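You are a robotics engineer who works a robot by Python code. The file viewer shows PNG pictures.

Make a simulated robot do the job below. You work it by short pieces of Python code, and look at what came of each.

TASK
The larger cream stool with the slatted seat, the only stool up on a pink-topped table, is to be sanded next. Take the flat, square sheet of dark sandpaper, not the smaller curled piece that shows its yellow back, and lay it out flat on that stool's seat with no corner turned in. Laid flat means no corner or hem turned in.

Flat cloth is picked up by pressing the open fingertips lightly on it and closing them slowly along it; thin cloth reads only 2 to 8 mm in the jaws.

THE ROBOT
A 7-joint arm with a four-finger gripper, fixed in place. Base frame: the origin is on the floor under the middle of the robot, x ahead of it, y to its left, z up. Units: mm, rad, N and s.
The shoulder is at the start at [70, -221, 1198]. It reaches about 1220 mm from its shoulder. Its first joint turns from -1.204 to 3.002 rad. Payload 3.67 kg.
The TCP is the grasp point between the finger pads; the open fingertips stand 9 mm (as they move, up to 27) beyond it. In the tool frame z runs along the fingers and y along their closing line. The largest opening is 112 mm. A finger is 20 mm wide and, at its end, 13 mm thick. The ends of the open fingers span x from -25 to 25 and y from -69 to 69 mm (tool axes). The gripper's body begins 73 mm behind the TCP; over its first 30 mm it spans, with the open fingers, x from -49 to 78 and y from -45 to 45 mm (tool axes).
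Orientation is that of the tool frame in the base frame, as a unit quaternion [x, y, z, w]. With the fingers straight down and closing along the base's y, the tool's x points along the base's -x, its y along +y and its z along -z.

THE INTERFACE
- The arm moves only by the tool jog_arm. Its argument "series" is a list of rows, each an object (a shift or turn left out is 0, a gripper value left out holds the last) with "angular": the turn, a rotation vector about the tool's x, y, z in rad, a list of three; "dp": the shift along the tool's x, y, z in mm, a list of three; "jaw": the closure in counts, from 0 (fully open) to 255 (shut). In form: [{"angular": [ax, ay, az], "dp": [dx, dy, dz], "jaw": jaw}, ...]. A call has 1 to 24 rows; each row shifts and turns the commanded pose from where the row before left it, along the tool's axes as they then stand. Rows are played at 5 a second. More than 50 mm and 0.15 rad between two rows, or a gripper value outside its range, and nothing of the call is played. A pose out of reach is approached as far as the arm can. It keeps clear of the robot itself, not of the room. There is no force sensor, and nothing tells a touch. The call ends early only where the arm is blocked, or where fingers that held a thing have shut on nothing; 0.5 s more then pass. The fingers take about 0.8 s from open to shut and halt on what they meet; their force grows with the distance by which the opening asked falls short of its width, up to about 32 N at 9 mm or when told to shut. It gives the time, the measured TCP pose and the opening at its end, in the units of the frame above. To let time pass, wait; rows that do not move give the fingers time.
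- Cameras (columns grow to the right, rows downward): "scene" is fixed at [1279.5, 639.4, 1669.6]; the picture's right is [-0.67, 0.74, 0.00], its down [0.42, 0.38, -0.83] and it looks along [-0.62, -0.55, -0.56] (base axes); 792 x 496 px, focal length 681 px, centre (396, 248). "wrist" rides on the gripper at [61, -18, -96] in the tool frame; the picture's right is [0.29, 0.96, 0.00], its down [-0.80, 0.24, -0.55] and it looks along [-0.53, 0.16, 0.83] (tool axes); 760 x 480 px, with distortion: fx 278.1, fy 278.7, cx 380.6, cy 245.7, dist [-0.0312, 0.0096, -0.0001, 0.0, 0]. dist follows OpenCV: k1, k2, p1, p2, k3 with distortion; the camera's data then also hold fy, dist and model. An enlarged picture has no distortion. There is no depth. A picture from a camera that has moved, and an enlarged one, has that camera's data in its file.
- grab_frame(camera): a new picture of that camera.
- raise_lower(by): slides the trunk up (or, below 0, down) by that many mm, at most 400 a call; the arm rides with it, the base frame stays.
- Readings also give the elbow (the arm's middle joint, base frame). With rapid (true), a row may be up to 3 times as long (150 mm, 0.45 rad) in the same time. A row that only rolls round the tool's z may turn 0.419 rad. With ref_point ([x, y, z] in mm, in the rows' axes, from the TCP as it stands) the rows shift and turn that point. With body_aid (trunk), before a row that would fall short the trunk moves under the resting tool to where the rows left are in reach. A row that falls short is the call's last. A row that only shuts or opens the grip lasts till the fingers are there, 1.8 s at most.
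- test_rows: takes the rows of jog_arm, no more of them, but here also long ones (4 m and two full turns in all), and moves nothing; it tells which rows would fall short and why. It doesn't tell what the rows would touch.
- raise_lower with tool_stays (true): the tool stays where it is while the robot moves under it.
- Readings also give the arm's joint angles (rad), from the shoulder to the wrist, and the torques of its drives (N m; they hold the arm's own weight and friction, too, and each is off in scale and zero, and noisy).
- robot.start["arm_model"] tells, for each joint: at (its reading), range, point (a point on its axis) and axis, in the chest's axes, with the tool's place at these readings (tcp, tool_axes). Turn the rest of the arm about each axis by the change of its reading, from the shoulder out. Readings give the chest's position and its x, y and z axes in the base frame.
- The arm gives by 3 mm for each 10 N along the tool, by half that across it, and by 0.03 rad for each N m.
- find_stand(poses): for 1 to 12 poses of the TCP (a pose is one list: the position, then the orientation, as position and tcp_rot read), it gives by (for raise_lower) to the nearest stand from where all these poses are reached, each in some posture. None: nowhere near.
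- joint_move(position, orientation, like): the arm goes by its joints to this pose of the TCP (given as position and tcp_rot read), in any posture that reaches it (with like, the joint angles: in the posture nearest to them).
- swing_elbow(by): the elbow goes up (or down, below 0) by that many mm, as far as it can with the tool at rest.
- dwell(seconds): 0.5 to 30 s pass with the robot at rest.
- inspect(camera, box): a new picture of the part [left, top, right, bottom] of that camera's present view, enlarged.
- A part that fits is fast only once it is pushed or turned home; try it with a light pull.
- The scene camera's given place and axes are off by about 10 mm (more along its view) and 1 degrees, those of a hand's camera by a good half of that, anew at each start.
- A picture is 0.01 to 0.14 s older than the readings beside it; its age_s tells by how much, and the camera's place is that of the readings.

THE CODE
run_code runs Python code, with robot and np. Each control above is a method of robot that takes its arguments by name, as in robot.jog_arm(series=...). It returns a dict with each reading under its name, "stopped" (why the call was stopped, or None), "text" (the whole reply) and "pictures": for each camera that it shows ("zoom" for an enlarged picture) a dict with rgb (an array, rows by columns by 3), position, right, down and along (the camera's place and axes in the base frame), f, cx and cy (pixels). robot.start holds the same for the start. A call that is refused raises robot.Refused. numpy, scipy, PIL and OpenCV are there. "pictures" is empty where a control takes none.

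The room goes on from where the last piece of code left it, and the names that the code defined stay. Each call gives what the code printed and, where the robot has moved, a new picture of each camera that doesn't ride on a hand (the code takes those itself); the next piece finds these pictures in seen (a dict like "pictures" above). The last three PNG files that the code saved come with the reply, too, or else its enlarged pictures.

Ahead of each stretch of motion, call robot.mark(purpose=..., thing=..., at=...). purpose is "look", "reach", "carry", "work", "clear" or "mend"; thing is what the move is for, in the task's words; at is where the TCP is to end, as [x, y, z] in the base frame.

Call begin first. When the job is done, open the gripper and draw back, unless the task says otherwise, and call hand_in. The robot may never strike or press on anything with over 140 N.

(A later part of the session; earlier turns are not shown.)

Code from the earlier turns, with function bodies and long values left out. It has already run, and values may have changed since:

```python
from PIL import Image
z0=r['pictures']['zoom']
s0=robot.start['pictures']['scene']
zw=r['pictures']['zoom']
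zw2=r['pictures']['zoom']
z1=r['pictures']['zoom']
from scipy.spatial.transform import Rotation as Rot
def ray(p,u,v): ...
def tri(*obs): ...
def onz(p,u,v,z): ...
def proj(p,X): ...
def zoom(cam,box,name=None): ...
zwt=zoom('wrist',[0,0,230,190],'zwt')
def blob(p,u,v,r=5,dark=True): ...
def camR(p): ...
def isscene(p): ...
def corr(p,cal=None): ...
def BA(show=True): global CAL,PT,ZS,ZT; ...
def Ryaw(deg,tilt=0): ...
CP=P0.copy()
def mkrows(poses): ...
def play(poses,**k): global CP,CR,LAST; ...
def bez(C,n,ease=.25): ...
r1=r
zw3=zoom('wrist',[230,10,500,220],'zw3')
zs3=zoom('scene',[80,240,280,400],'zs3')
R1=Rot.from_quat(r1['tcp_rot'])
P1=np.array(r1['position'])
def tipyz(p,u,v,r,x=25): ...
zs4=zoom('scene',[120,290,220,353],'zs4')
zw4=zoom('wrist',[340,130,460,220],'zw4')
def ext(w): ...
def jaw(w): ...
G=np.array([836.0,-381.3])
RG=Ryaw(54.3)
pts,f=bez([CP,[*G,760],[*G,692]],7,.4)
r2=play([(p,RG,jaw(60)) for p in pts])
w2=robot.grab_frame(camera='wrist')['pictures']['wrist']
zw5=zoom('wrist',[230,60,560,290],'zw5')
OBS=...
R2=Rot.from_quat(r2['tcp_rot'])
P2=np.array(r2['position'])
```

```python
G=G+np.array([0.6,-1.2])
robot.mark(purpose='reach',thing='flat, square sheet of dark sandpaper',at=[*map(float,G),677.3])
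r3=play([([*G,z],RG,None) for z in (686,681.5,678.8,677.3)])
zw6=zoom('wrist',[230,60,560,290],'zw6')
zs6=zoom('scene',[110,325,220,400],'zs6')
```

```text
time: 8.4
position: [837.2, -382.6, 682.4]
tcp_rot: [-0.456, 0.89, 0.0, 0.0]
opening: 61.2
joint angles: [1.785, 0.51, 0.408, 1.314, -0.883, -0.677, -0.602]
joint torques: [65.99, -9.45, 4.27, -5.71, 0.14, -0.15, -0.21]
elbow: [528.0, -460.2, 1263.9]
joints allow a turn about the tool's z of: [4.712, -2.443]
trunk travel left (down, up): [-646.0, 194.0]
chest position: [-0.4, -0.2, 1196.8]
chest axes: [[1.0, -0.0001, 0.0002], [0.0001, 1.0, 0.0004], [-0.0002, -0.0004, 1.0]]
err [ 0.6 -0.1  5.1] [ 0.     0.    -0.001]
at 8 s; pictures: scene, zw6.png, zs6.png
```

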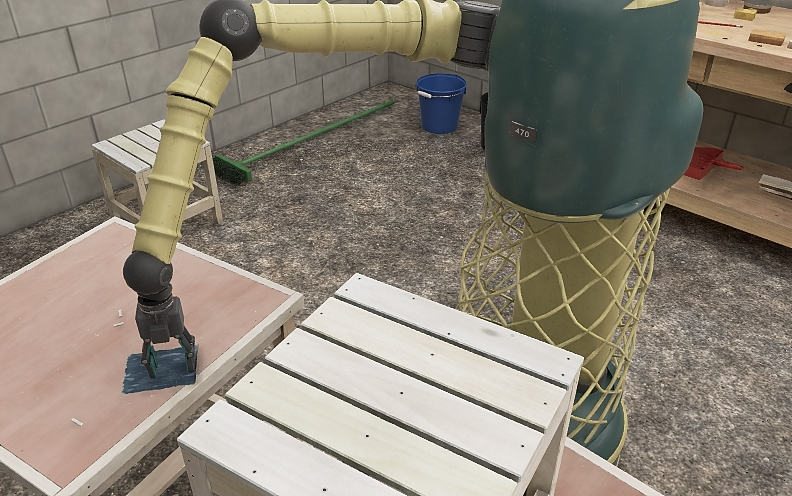

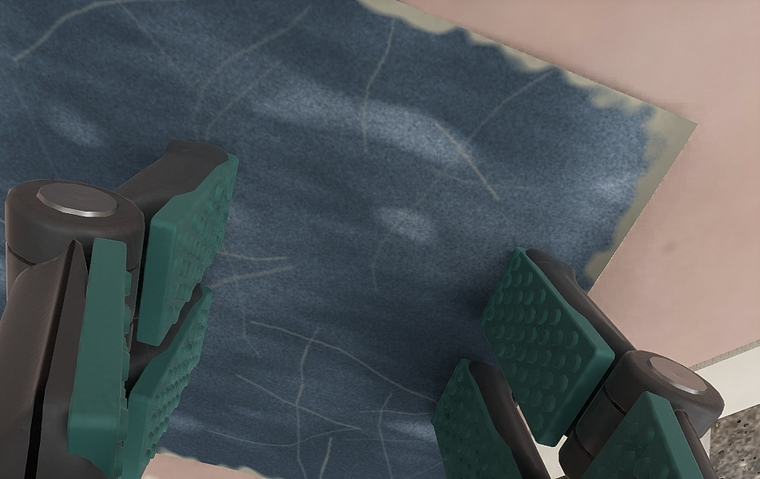

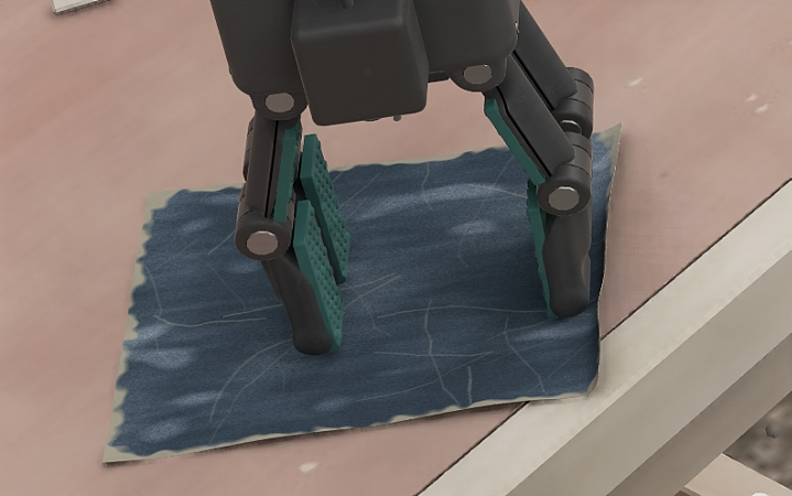

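```python
robot.mark(purpose='reach',thing='flat, square sheet of dark sandpaper',at=[*map(float,G),681])
ws=[56,52,48,44,40,36,32,28,24,20,16,12,6,0,0,0]
r4=play([([*G,679.8+.8*(ext(w)-ext(60))+(0.6 if w<10 else 0)],RG,jaw(w)) for w in ws])
w4=robot.grab_frame(camera='wrist')['pictures']['wrist'];Image.fromarray(w4['rgb']).save('w4.png')
zw7=zoom('wrist',[230,60,560,290],'zw7')
zs7=zoom('scene',[110,325,220,400],'zs7')
```

```text
time: 41.5
position: [835.6, -382.0, 681.6]
tcp_rot: [-0.458, 0.889, 0.001, 0.001]
opening: 1.8
joint angles: [1.789, 0.511, 0.407, 1.318, -0.881, -0.675, -0.607]
joint torques: [71.75, -7.68, 4.41, -7.99, -0.22, -0.18, -0.18]
elbow: [526.3, -464.9, 1262.5]
joints allow a turn about the tool's z of: [4.712, -2.443]
trunk travel left (down, up): [-646.0, 194.0]
chest position: [-0.1, -0.2, 1196.7]
chest axes: [[1.0, 0.0, -0.0001], [0.0, 1.0, 0.0004], [0.0001, -0.0004, 1.0]]
err [-1.     0.5    1.663] [ 0.003 -0.001  0.004]
at 42 s; pictures: scene, w4.png, zw7.png, zs7.png
```

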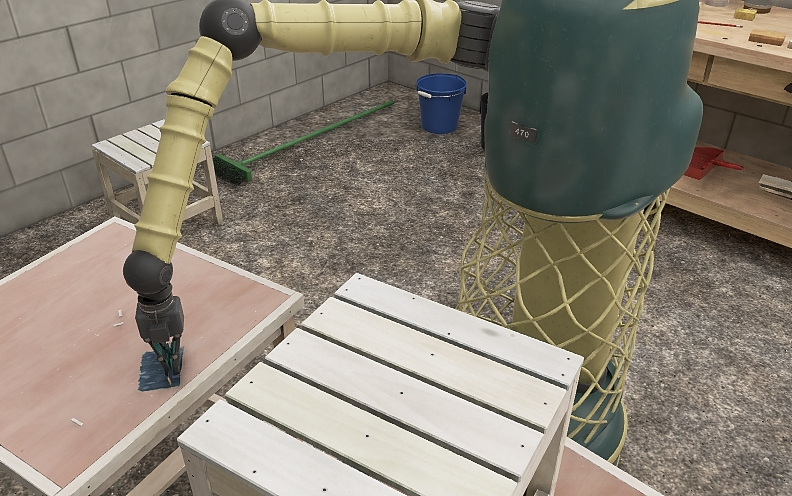

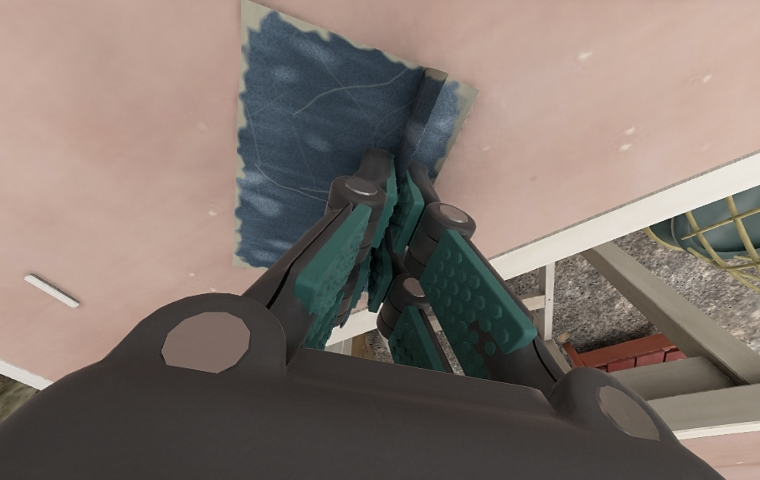

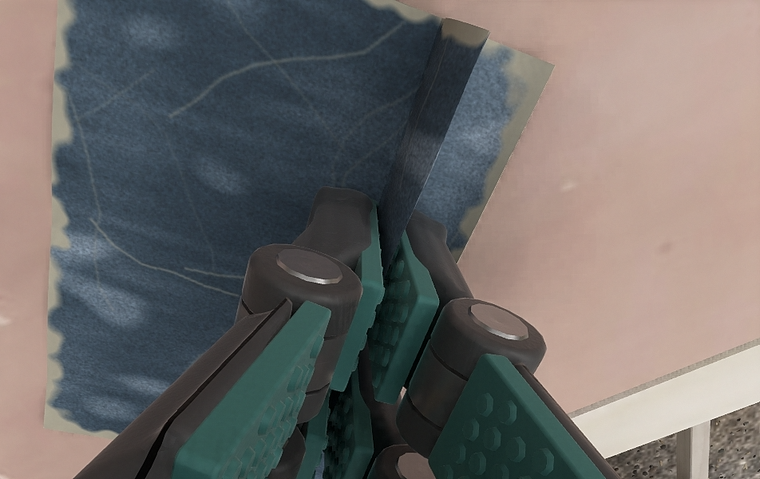

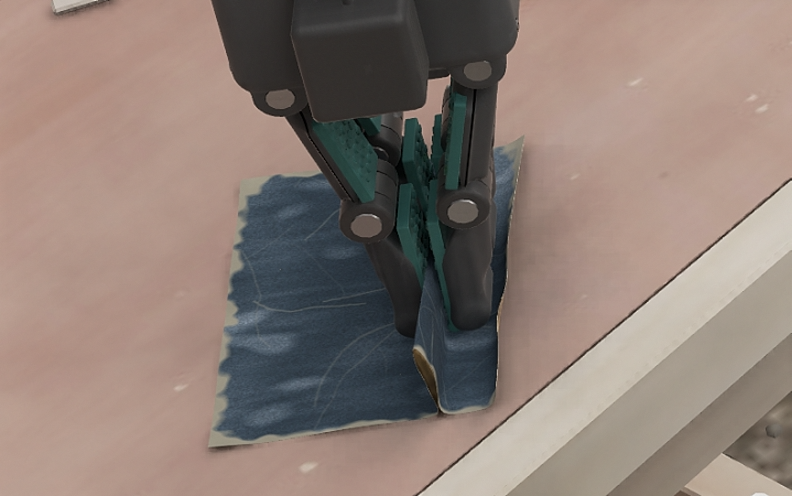

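```python
pts,f=bez([CP,[*G,780],[835,-370,860]],10,.35)
robot.mark(purpose='carry',thing='flat, square sheet of dark sandpaper',at=[835,-370,860])
r5=play([(p,RG,None) for p in pts])
w5=robot.grab_frame(camera='wrist')['pictures']['wrist'];Image.fromarray(w5['rgb']).save('w5.png')
c=proj(corr(s0),CP-[0,0,40])
zs8=zoom('scene',[c[0]-65,c[1]-42,c[0]+65,c[1]+42],'zs8')
```

```text
time: 43.9
position: [835.0, -369.7, 859.9]
tcp_rot: [-0.458, 0.889, 0.0, 0.001]
opening: 1.8
joint angles: [2.082, 0.548, 0.384, 1.484, -0.866, -0.829, -0.574]
joint torques: [70.36, -15.06, 7.9, -9.5, -0.01, -0.24, -0.23]
elbow: [479.4, -479.2, 1388.8]
joints allow a turn about the tool's z of: [4.712, -2.618]
trunk travel left (down, up): [-646.0, 194.0]
chest position: [-0.0, -0.4, 1197.3]
chest axes: [[1.0, 0.0, -0.0001], [0.0, 1.0, 0.0006], [0.0001, -0.0006, 1.0]]
err [ 0.   0.3 -0.1] [ 0.001 -0.002  0.004]
at 44 s; pictures: scene, w5.png, zs8.png
```

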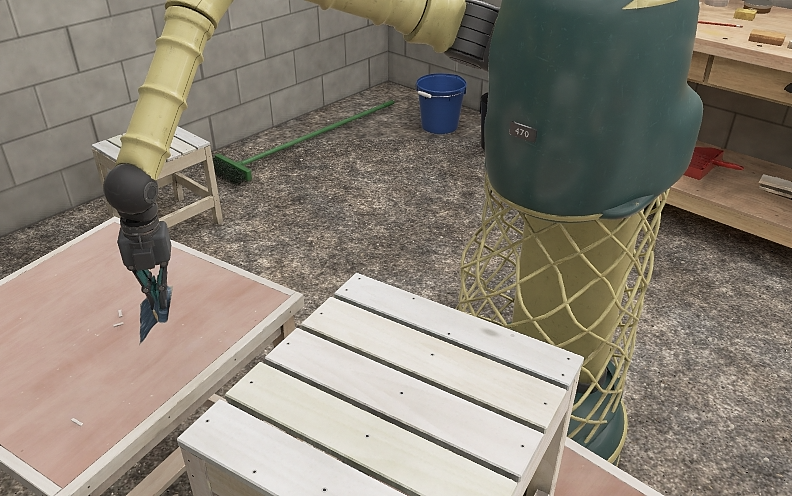

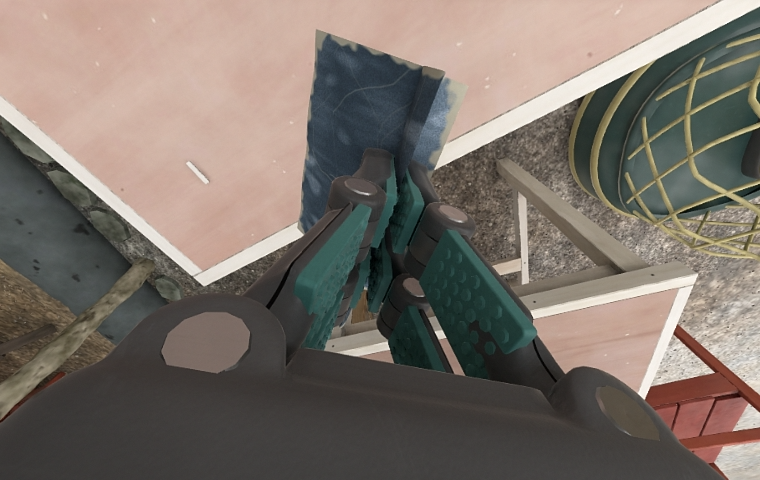

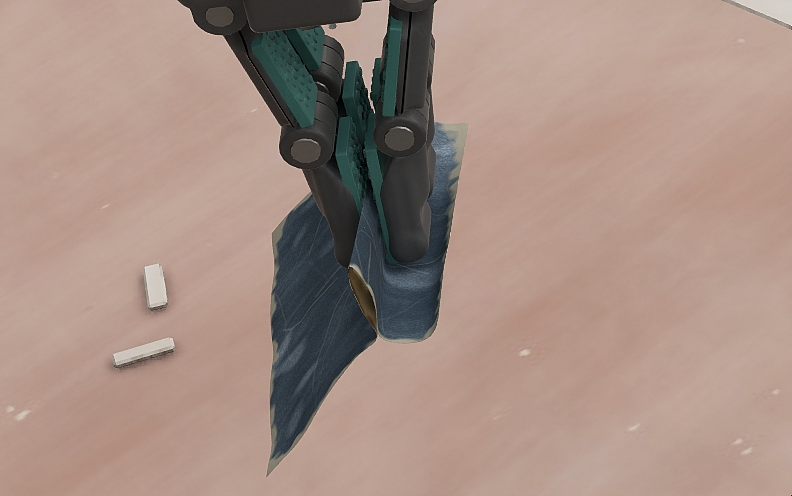

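```python
R5=Rot.from_quat(r5['tcp_rot']);P5=np.array(r5['position'])
for n,a,b in [('B',(316,29),(273,232)),('A',(467,87),(467,123))]:
    X,e=tri((corr(w5),*a),(corr(zs8),*b));print(n,R5.inv().apply(X-P5),e)
print('C',tipyz(zs8,268,476,r5,-58))
SC=[onz(corr(zw2),*uv,ZS) for uv in[(149,74),(603,129),(484,455),(177,432)]]
print(np.array(SC),np.mean(SC,0));d=SC[1]-SC[0];print(np.degrees(np.arctan2(-d[0],d[1])))
YS=10.3;RS=Ryaw(YS);uy=RS.apply([0,1,0]);ux=RS.apply([1,0,0])
CEN=np.mean(SC,0);T=CEN+uy*26
H=T-uy*35+[0,0,27+85]
pts,f=bez([CP,[838,-330,1200],[850,-120,1290],[865,150,1250],H],22)
poses=[(p,Ryaw(54.3+(YS-54.3)*a),None) for p,a in zip(pts,f)]
print(pts,max(np.linalg.norm(r['dp']) for r in mkrows(poses)))
print(robot.test_rows(series=mkrows(poses+[(T+[0,0,26],RS,None),(T+[-40,-20,200],RS,None)]))['text'])
```

```text
B [ 59.155 -49.842  71.601] [0.6, 0.6]
A [58.322 20.161 36.306] [0.4, 0.4]
C [-58.    -42.568  78.159]
[[ 721.082   55.194 1054.388]
 [ 654.931  391.237 1054.388]
 [1003.933  461.493 1054.388]
 [1069.904  122.61  1054.388]] [ 862.462  257.634 1054.388]
11.136578886460926
[[ 835.104 -368.595  871.237]
 [ 835.309 -365.721  890.898]
 [ 835.656 -360.642  918.855]
 [ 836.212 -352.166  954.826]
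 [ 837.076 -338.465  998.203]
 [ 838.204 -320.038 1041.411]
 [ 839.591 -296.794 1082.213]
 [ 841.247 -268.468 1119.646]
 [ 843.158 -235.149 1152.694]
 [ 845.283 -197.363 1180.507]
 [ 847.563 -155.976 1202.598]
 [ 849.931 -111.98  1218.893]
 [ 852.32   -66.304 1229.63 ]
 [ 854.674  -19.707 1235.186]
 [ 856.94    27.222 1235.936]
 [ 859.064   74.011 1232.143]
 [ 860.982  120.23  1223.883]
 [ 862.553  163.954 1211.426]
 [ 863.523  198.228 1197.656]
 [ 863.99   223.34  1184.386]
 [ 864.108  239.889 1173.401]
 [ 864.072  248.779 1166.388]] 46.9908783513766
every row is in reach
at 44 s; pictures: scene
```

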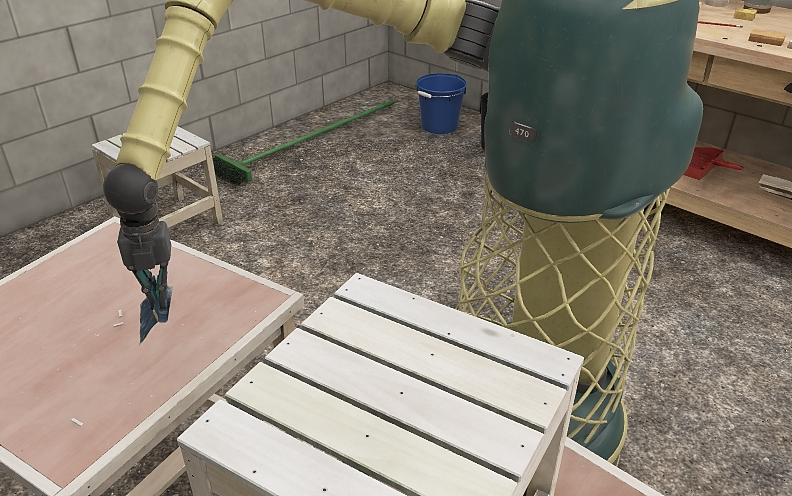

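```python
YS=11.1;RS=Ryaw(YS);uy=RS.apply([0,1,0]);ux=RS.apply([1,0,0])
T=CEN+uy*26;H=T-uy*45+[0,0,27+80]
pts,f=bez([CP,[838,-330,1200],[850,-120,1290],[872,140,1250],H],23)
poses=[(p,Ryaw(54.3+(YS-54.3)*a),None) for p,a in zip(pts,f)]
robot.mark(purpose='carry',thing="sheet of dark sandpaper to the cream stool's seat",at=[float(T[0]),float(T[1]),1082])
r6=play(poses)
w6=robot.grab_frame(camera='wrist')['pictures']['wrist'];Image.fromarray(w6['rgb']).save('w6.png')
c=proj(corr(s0),CP-[0,0,60])
zs9=zoom('scene',[c[0]-150,c[1]-95,c[0]+150,c[1]+95],'zs9')
for n in PT:
    if n[0]=='S':print(n,PT[n],proj(corr(w6),PT[n]))
```

```text
time: 49.0
position: [867.3, 240.4, 1160.4]
tcp_rot: [-0.097, 0.995, -0.002, -0.001]
opening: 1.8
joint angles: [2.194, -0.312, 0.583, 0.86, -0.311, -1.344, 0.466]
joint torques: [74.19, 20.56, 1.44, -15.11, 0.0, -0.13, -0.15]
elbow: [483.9, -41.2, 1461.2]
joints allow a turn about the tool's z of: [0.175, -3.665]
trunk travel left (down, up): [-646.0, 194.0]
chest position: [0.1, -1.0, 1198.7]
chest axes: [[1.0, 0.0, -0.0004], [0.0, 1.0, -0.0001], [0.0004, 0.0001, 1.0]]
err [ 1.18   1.411 -0.988] [-0.004  0.002  0.001]
S1 [ 730.109   69.072 1054.333] [  20.698 -745.469]
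S10 [ 889.982   97.719 1054.36 ] [165.863  83.259]
S11 [ 856.18   263.203 1054.429] [415.693 160.693]
S12 [ 825.801  413.077 1054.492] [588.118 216.758]
S13 [ 964.644  117.012 1054.437] [181.555 194.001]
S14 [ 929.382  277.617 1054.467] [383.862 243.426]
S15 [1035.458  127.646 1054.363] [183.692 263.207]
S16 [1042.724  221.955 1054.401] [280.995 304.182]
S17 [1008.563  293.014 1054.379] [359.145 307.056]
S2 [ 761.127   73.777 1054.33 ] [ 108.494 -347.767]
S3 [ 711.989  157.479 1054.261] [ 386.415 -341.449]
S4 [ 736.474  239.892 1054.336] [504.555 -69.012]
S5 [ 672.501  380.518 1054.412] [800.739 -44.394]
S6 [ 701.795  389.817 1054.428] [738.305  34.61 ]
S7 [ 820.617   85.44  1054.298] [153.768 -71.975]
S8 [ 781.314  248.64  1054.377] [463.401  37.44 ]
S9 [ 756.092  398.667 1054.487] [657.053 129.445]
at 49 s; pictures: scene, w6.png, zs9.png
```

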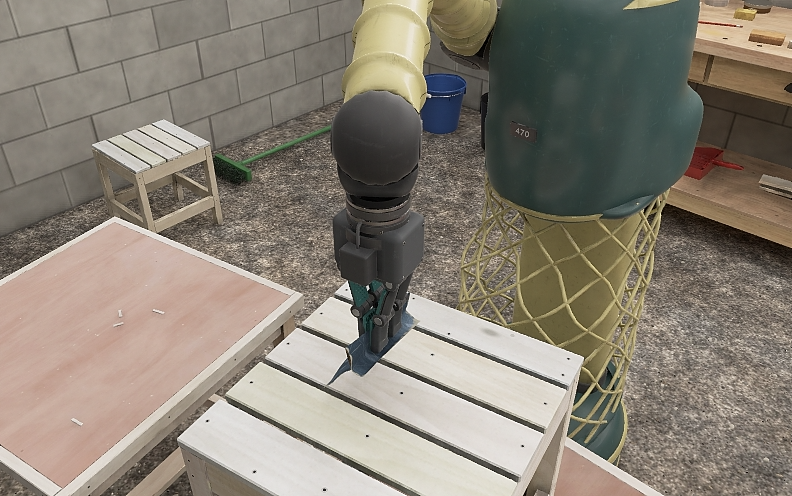

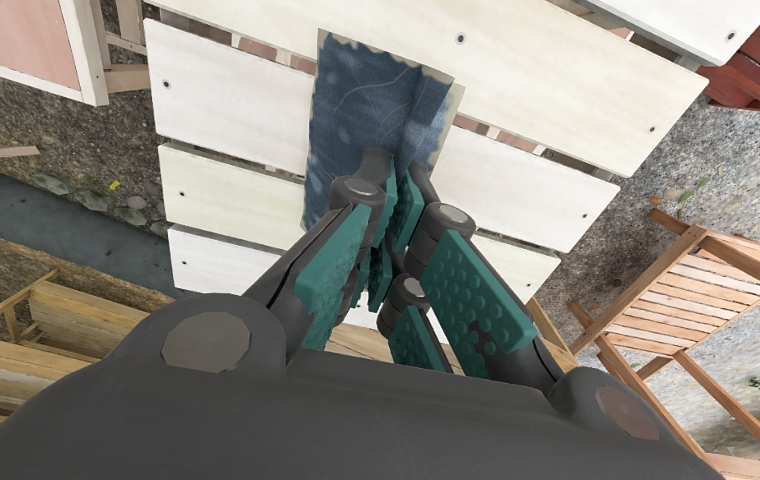

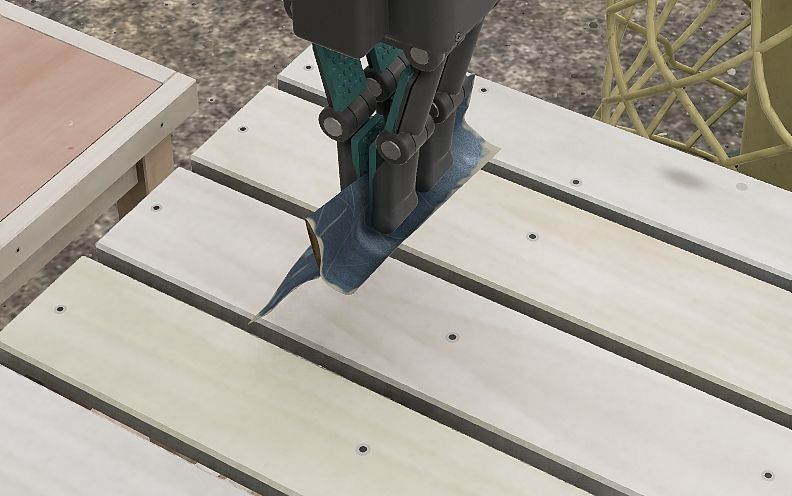

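```python
OBS+=[(n,w6,*blob(w6,*uv,r=rr),.5) for n,uv,rr in [('S8',(461,38),5),('S10',(166,84),4),('S13',(182,194),3),('S15',(184,262),3),('S12',(584,215),3),('S9',(652,129),3),('S6',(731,36),4)]]
s=BA()
ZC=ZS+(681.6-ZT)   # TCP height at light contact, shut
print(ZC)
path=[(-42,73),(-36,63),(-28,53),(-19,44),(-11,35),(-5,27),(-1.5,20),(0,14),(0,9)]
poses=[(np.r_[(T+uy*a)[:2],ZC+h],RS,None) for a,h in path]
t=robot.test_rows(series=mkrows(poses))['text'];print(t)
if abs(ZS-1054.4)<4 and 'every row' in t:
    robot.mark(purpose='carry',thing="sheet of dark sandpaper onto the cream stool's seat",at=[float(T[0]),float(T[1]),float(ZC)])
    r7=play(poses)
    w7=robot.grab_frame(camera='wrist')['pictures']['wrist'];Image.fromarray(w7['rgb']).save('w7.png')
    c=proj(corr(s0),CEN);BOX=[c[0]-120,c[1]-85,c[0]+120,c[1]+65]
    zs10=zoom('scene',BOX,'zs10')
```

```text
cost 30.687352013664704 291 max 2.8185089576772953
[  -4.314   11.463    5.089   -0.01    -0.      -0.001   -2.63     3.959
    4.826    0.001    0.016   -0.007 1053.132  652.971    8.94     1.003]
[1.713 1.8   2.27  0.001 0.002 0.001 0.295 0.5   0.683 0.002 0.002 0.002
 1.115 1.011 0.7   0.011]
1081.760229141366
every row is in reach
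time: 51.5
position: [859.5, 285.4, 1092.5]
tcp_rot: [-0.097, 0.995, -0.002, -0.001]
opening: 1.8
joint angles: [2.08, -0.332, 0.698, 0.836, -0.473, -1.307, 0.572]
joint torques: [74.46, 17.78, 2.76, -14.57, -0.07, -0.26, -0.19]
elbow: [504.7, -29.7, 1410.2]
joints allow a turn about the tool's z of: [0.349, -3.665]
trunk travel left (down, up): [-646.0, 194.0]
chest position: [-0.2, -1.1, 1198.5]
chest axes: [[1.0, 0.0, -0.0002], [0.0, 1.0, 0.0], [0.0002, 0.0, 1.0]]
err [2.043 2.253 1.74 ] [-0.004  0.002  0.001]
at 51 s; pictures: scene, w7.png, zs10.png
```

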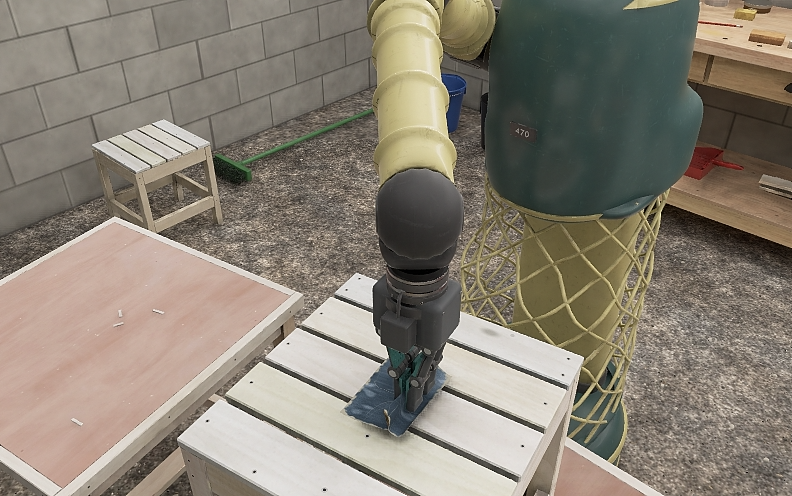

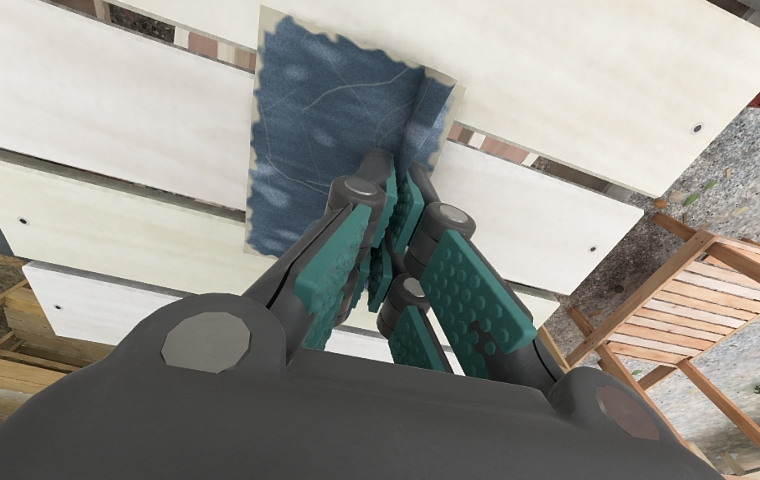

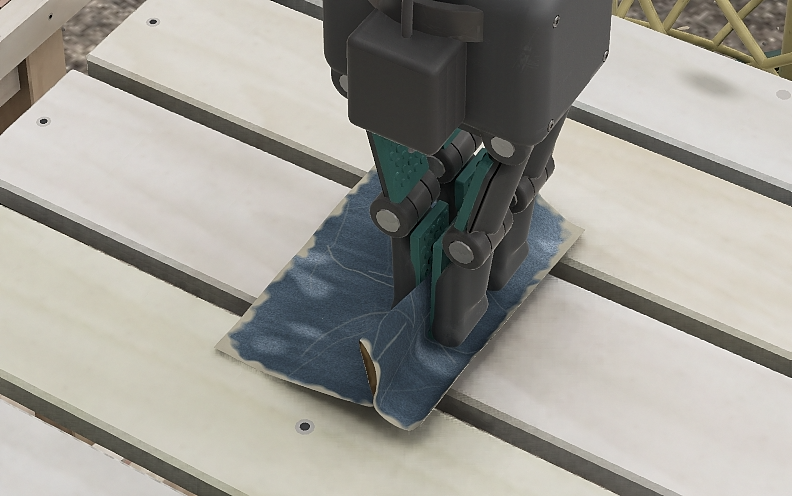

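```python
robot.mark(purpose='carry',thing="sheet of dark sandpaper onto the cream stool's seat",at=[float(T[0]),float(T[1]),float(ZC-2)])
r8=play([(np.r_[T[:2],ZC+h],RS,None) for h in (4.5,1.2,-.8,-2)])
w8=robot.grab_frame(camera='wrist')['pictures']['wrist'];Image.fromarray(w8['rgb']).save('w8.png')
zs11=zoom('scene',BOX,'zs11')
```

```text
time: 52.8
position: [856.7, 284.6, 1081.6]
tcp_rot: [-0.098, 0.995, -0.002, -0.001]
opening: 1.8
joint angles: [2.073, -0.333, 0.691, 0.845, -0.475, -1.292, 0.574]
joint torques: [73.85, 18.15, 3.27, -14.25, -0.06, -0.29, -0.09]
elbow: [506.8, -30.8, 1405.4]
joints allow a turn about the tool's z of: [0.349, -3.665]
trunk travel left (down, up): [-646.0, 194.0]
chest position: [-0.2, -1.2, 1198.5]
chest axes: [[1.0, 0.0, -0.0002], [0.0, 1.0, 0.0001], [0.0002, -0.0001, 1.0]]
err [-0.757  1.453  1.84 ] [-0.004  0.002  0.003]
at 53 s; pictures: scene, w8.png, zs11.png
```

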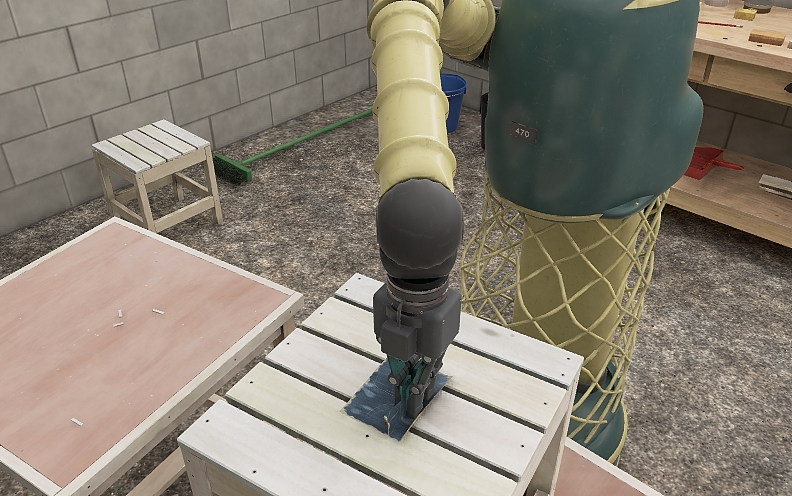

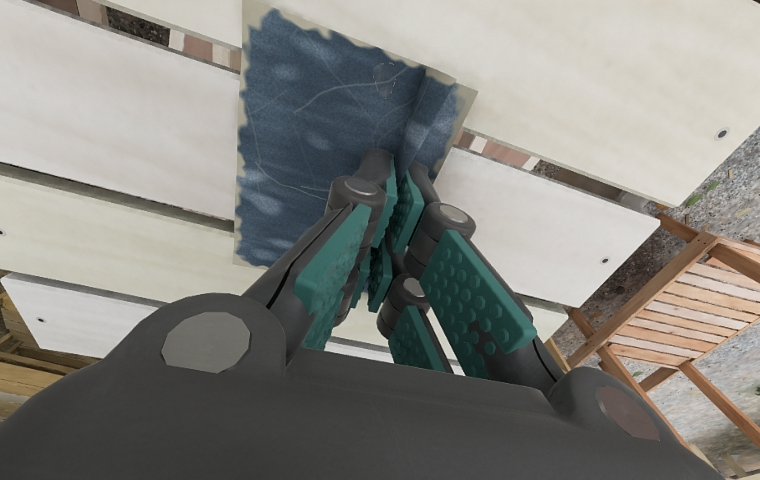

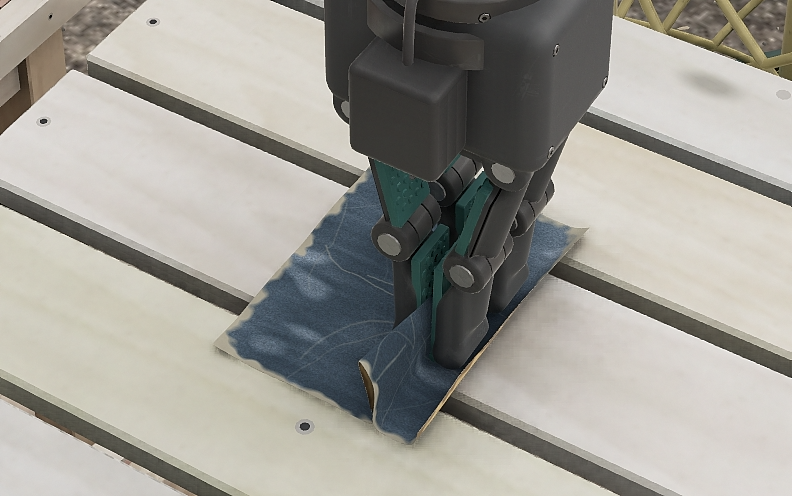

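```python
robot.mark(purpose='work',thing="sheet of dark sandpaper, spread flat on the seat",at=[float(T[0]),float(T[1]),float(ZC-2.5)])
r9=play([(np.r_[T[:2],ZC+h],RS,jaw(w)) for w,h in [(8,-2),(15,-1.8),(22,-1.6),(29,-1.5),(36,-1.5),(43,-1.7),(50,-2),(56,-2.4),(61,-2.6)]])
w9=robot.grab_frame(camera='wrist')['pictures']['wrist'];Image.fromarray(w9['rgb']).save('w9.png')
zs12=zoom('scene',BOX,'zs12')
```

```text
time: 55.1
position: [858.2, 283.8, 1081.1]
tcp_rot: [-0.097, 0.995, 0.001, 0.001]
opening: 61.4
joint angles: [2.073, -0.332, 0.691, 0.85, -0.473, -1.285, 0.574]
joint torques: [71.91, 16.08, 2.75, -13.89, -0.06, -0.25, -0.16]
elbow: [504.9, -32.7, 1410.2]
joints allow a turn about the tool's z of: [0.349, -3.665]
trunk travel left (down, up): [-646.0, 194.0]
chest position: [-0.1, -1.1, 1198.4]
chest axes: [[1.0, 0.0, -0.0002], [0.0, 1.0, 0.0], [0.0002, 0.0, 1.0]]
err [0.743 0.653 1.94 ] [ 0.002 -0.002  0.001]
at 55 s; pictures: scene, w9.png, zs12.png
```

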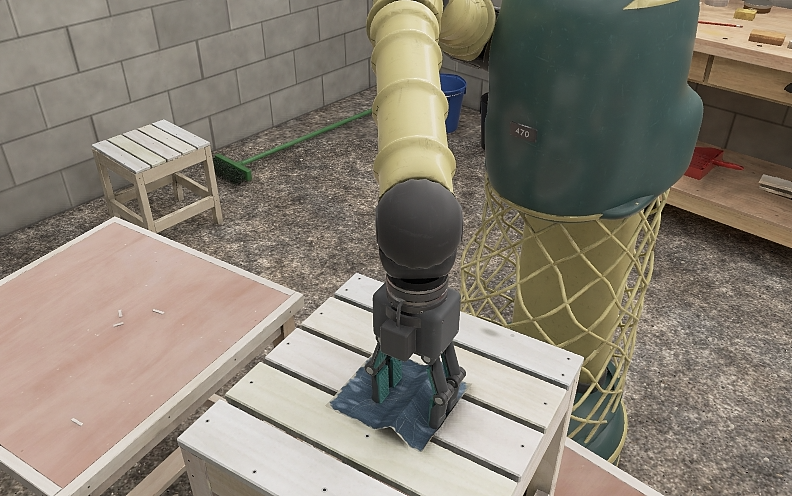

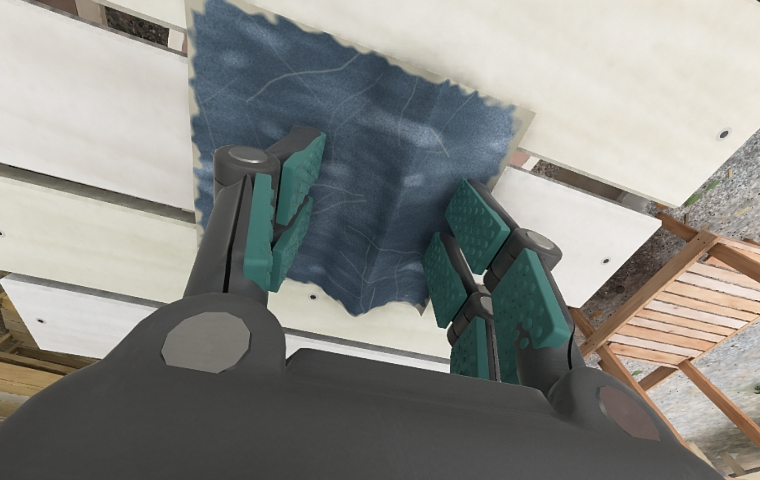

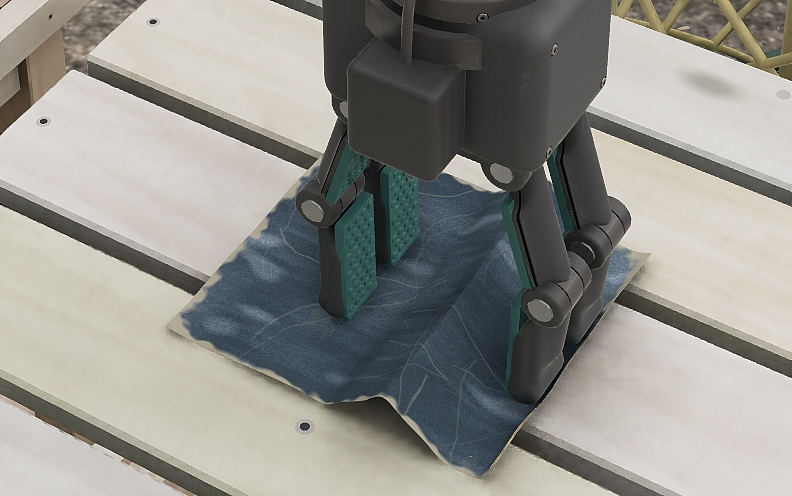

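```python
R9=Rot.from_quat(r9['tcp_rot']);P9=np.array(r9['position'])
for n,uv in [('C',(166,326)),('D',(482,478)),('A',(650,253))]:
    print(n,R9.inv().apply(onz(corr(zs12),*uv,ZS+2.5)-P9))
for uv in [(166,326),(327,405),(355,401),(381,397),(410,420),(445,464),(482,478)]:print(tipyz(zs12,*uv,r9,-58))
zw12=zoom('wrist',[250,30,560,340],'zw12')
zs13=zoom('scene',[365,385,475,455],'zs13')
```

```text
C [-59.203 -84.533  25.446]
D [-59.579  42.828  25.676]
A [59.794 46.581 25.421]
[-58.    -85.518  27.132]
[-58.    -18.35   28.331]
[-58.     -7.027  19.535]
[-58.      3.232  11.424]
[-58.     14.439  16.056]
[-58.     27.991  29.71 ]
[-58.     42.005  27.892]
at 55 s; pictures: zw12.png, zs13.png
```

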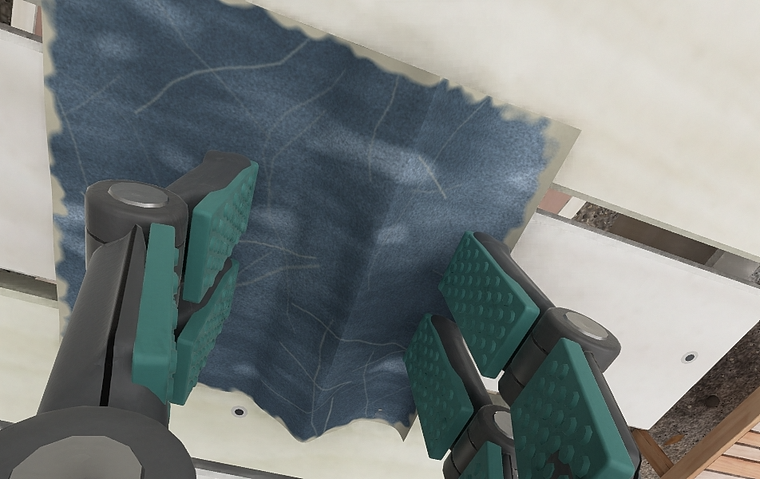

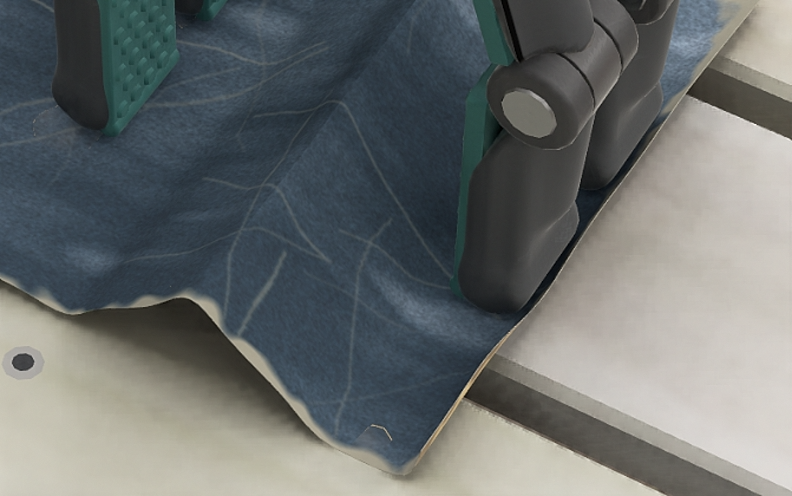

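```python
ws=[61,65,69,73,77]
zz=[ZC-3.7-(ext(61)-ext(w)) for w in ws]
robot.mark(purpose='work',thing="sheet of dark sandpaper, spread flat on the seat",at=[float(T[0]),float(T[1]),float(zz[-1])])
r10=play([(np.r_[T[:2],z],RS,jaw(w)) for w,z in zip(ws,zz)])
w10=robot.grab_frame(camera='wrist')['pictures']['wrist'];Image.fromarray(w10['rgb']).save('w10.png')
zs14=zoom('scene',np.array(BOX)+[0,15,0,15],'zs14')
```

```text
time: 56.4
position: [855.5, 284.5, 1077.9]
tcp_rot: [-0.097, 0.995, 0.001, 0.001]
opening: 77.2
joint angles: [2.073, -0.33, 0.689, 0.857, -0.473, -1.278, 0.576]
joint torques: [71.1, 16.76, 1.85, -13.8, -0.13, -0.26, -0.13]
elbow: [504.9, -32.7, 1410.2]
joints allow a turn about the tool's z of: [0.349, -3.665]
trunk travel left (down, up): [-646.0, 194.0]
chest position: [-0.4, -1.2, 1198.5]
chest axes: [[1.0, 0.0, 0.0], [0.0, 1.0, 0.0001], [0.0, -0.0001, 1.0]]
err [-1.957  1.353  2.767] [ 0.002 -0.002  0.001]
at 56 s; pictures: scene, w10.png, zs14.png
```

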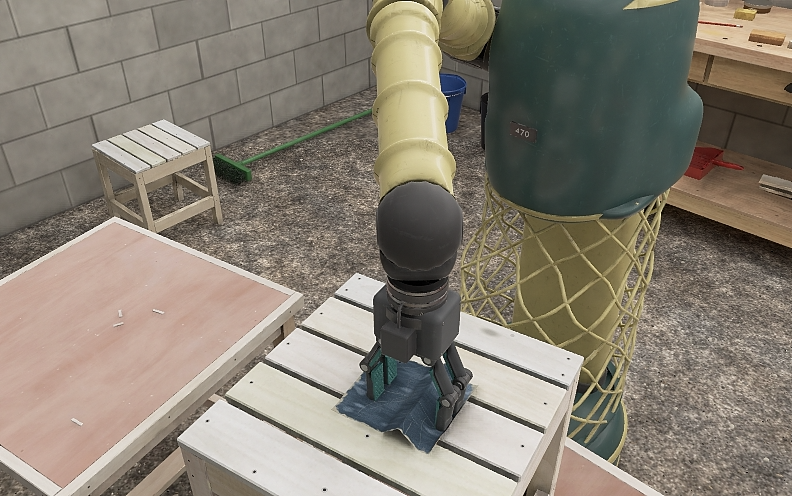

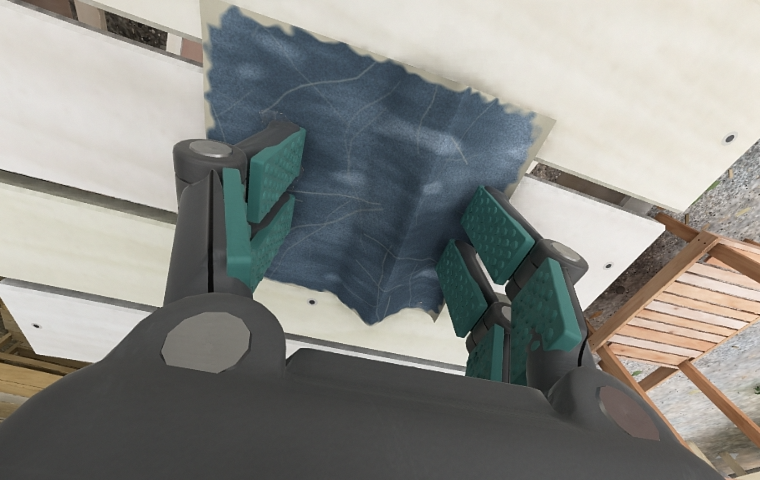

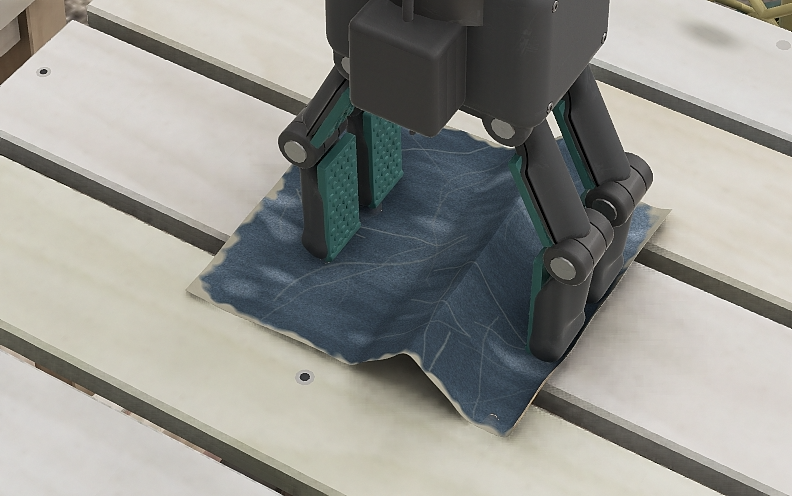

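```python
zs15=zoom('scene',[330,355,440,425],'zs15')
zw15=zoom('wrist',[190,20,480,260],'zw15')
zs16=zoom('scene',[385,375,495,460],'zs16')
```

```text
at 56 s; pictures: zs15.png, zw15.png, zs16.png
```

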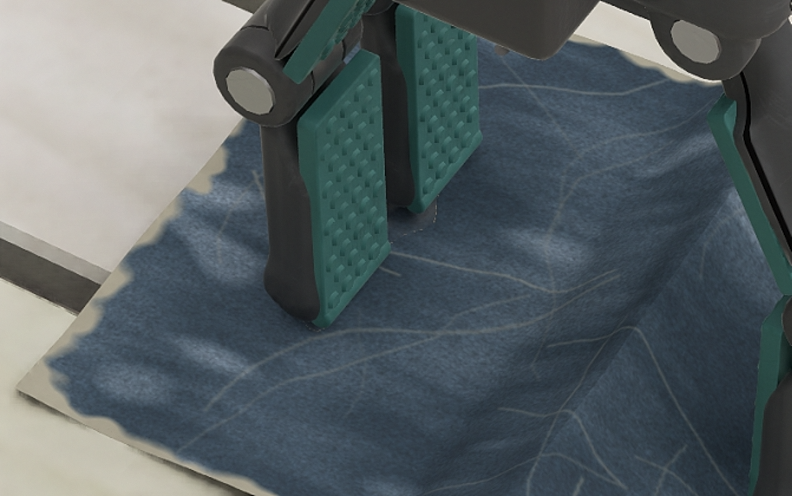

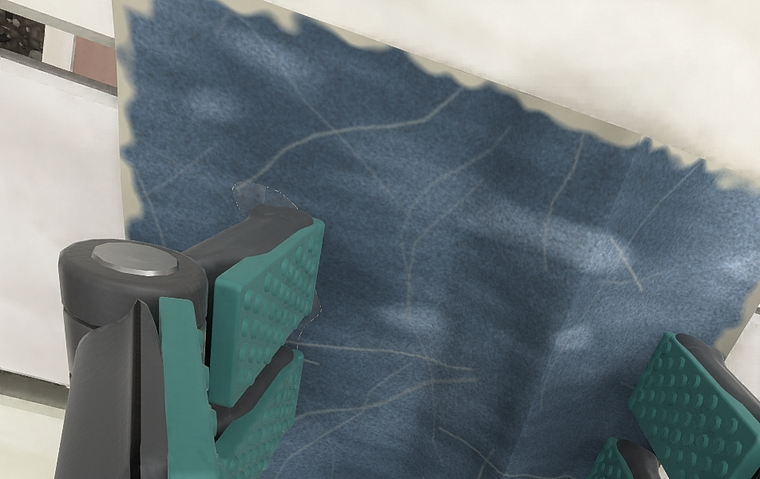

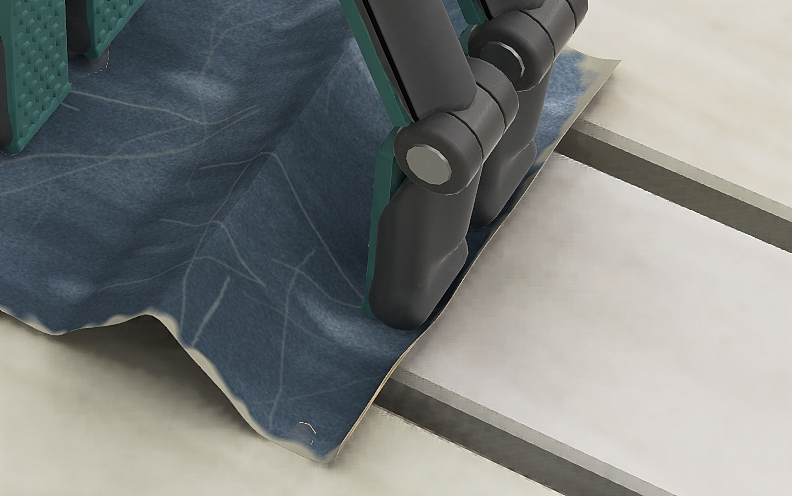

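```python
def ext(w): return 27-(49.1-np.sqrt(49.1**2-(w/2-18)**2))
RT=Rot.from_rotvec(-ux*0.008)*RS
z0_=CP[2]
seq=[(77,z0_-2),(77,z0_-3.5),(77,z0_-3.8)]+[(w,z0_-3.8-(ext(77)-ext(w))) for w in (81,85,89,93)]
robot.mark(purpose='work',thing="sheet of dark sandpaper, spread flat on the seat",at=[float(T[0]),float(T[1]),float(seq[-1][1])])
r11=play([(np.r_[T[:2],z],RT,jaw(w)) for w,z in seq])
w11=robot.grab_frame(camera='wrist')['pictures']['wrist'];Image.fromarray(w11['rgb']).save('w11.png')
BOX=np.array(BOX)+[0,15,0,15]
zs17=zoom('scene',BOX,'zs17')
```

```text
time: 58.2
position: [858.3, 284.3, 1071.8]
tcp_rot: [-0.095, 0.995, 0.004, 0.0]
opening: 94.5
joint angles: [2.068, -0.33, 0.688, 0.859, -0.471, -1.269, 0.578]
joint torques: [64.52, 13.7, 0.81, -10.72, -0.31, -0.37, -0.06]
elbow: [512.1, -33.7, 1400.5]
joints allow a turn about the tool's z of: [0.349, -3.665]
trunk travel left (down, up): [-646.0, 194.0]
chest position: [-0.6, -0.1, 1197.6]
chest axes: [[1.0, 0.0, 0.0003], [0.0, 1.0, 0.0001], [-0.0003, -0.0001, 1.0]]
err [0.843 1.153 5.101] [ 0.    -0.001 -0.003]
at 58 s; pictures: scene, w11.png, zs17.png
```

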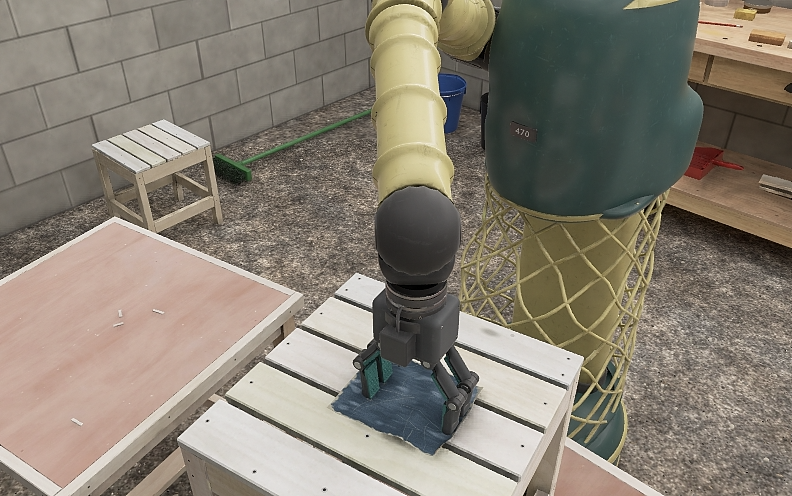

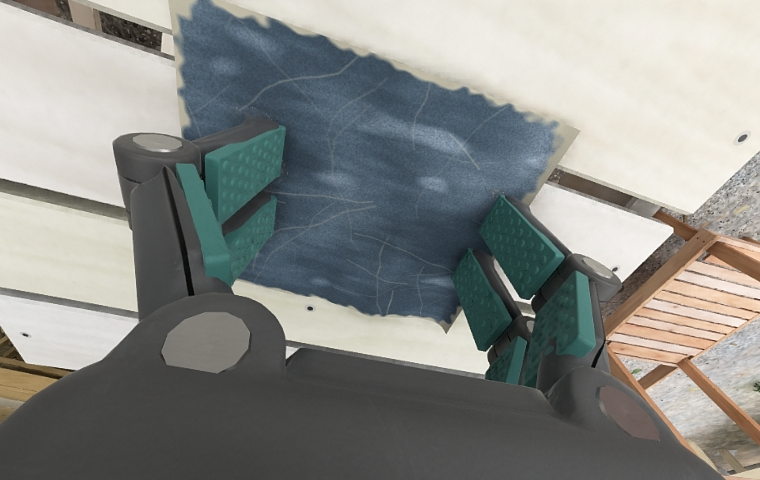

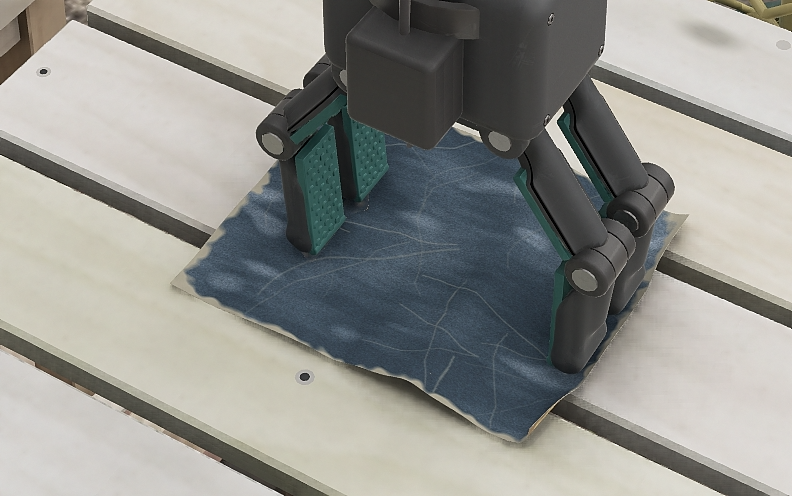

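```python
robot.mark(purpose='clear',thing="sheet of dark sandpaper",at=[float(T[0]),float(T[1]),1125])
r12=play([(np.r_[T[:2],z],RT,None) for z in (1070,1074,1080,1089,1102,1116,1125)])
w12=robot.grab_frame(camera='wrist')['pictures']['wrist'];Image.fromarray(w12['rgb']).save('w12.png')
zs18=zoom('scene',BOX,'zs18')
zs19=zoom('scene',[325,370,465,465],'zs19')
```

```text
time: 60.1
position: [857.0, 283.8, 1127.1]
tcp_rot: [-0.095, 0.995, 0.004, -0.001]
opening: 92.7
joint angles: [2.114, -0.332, 0.698, 0.817, -0.443, -1.344, 0.559]
joint torques: [73.48, 18.19, 2.06, -15.5, -0.06, -0.26, -0.19]
elbow: [500.6, -29.7, 1425.3]
joints allow a turn about the tool's z of: [0.349, -3.665]
trunk travel left (down, up): [-646.0, 194.0]
chest position: [0.4, -0.4, 1198.8]
chest axes: [[1.0, 0.0, -0.0004], [0.0, 1.0, 0.0], [0.0004, 0.0, 1.0]]
err [-0.457  0.653  2.1  ] [-0.     0.001 -0.003]
at 60 s; pictures: scene, w12.png, zs18.png, zs19.png
```

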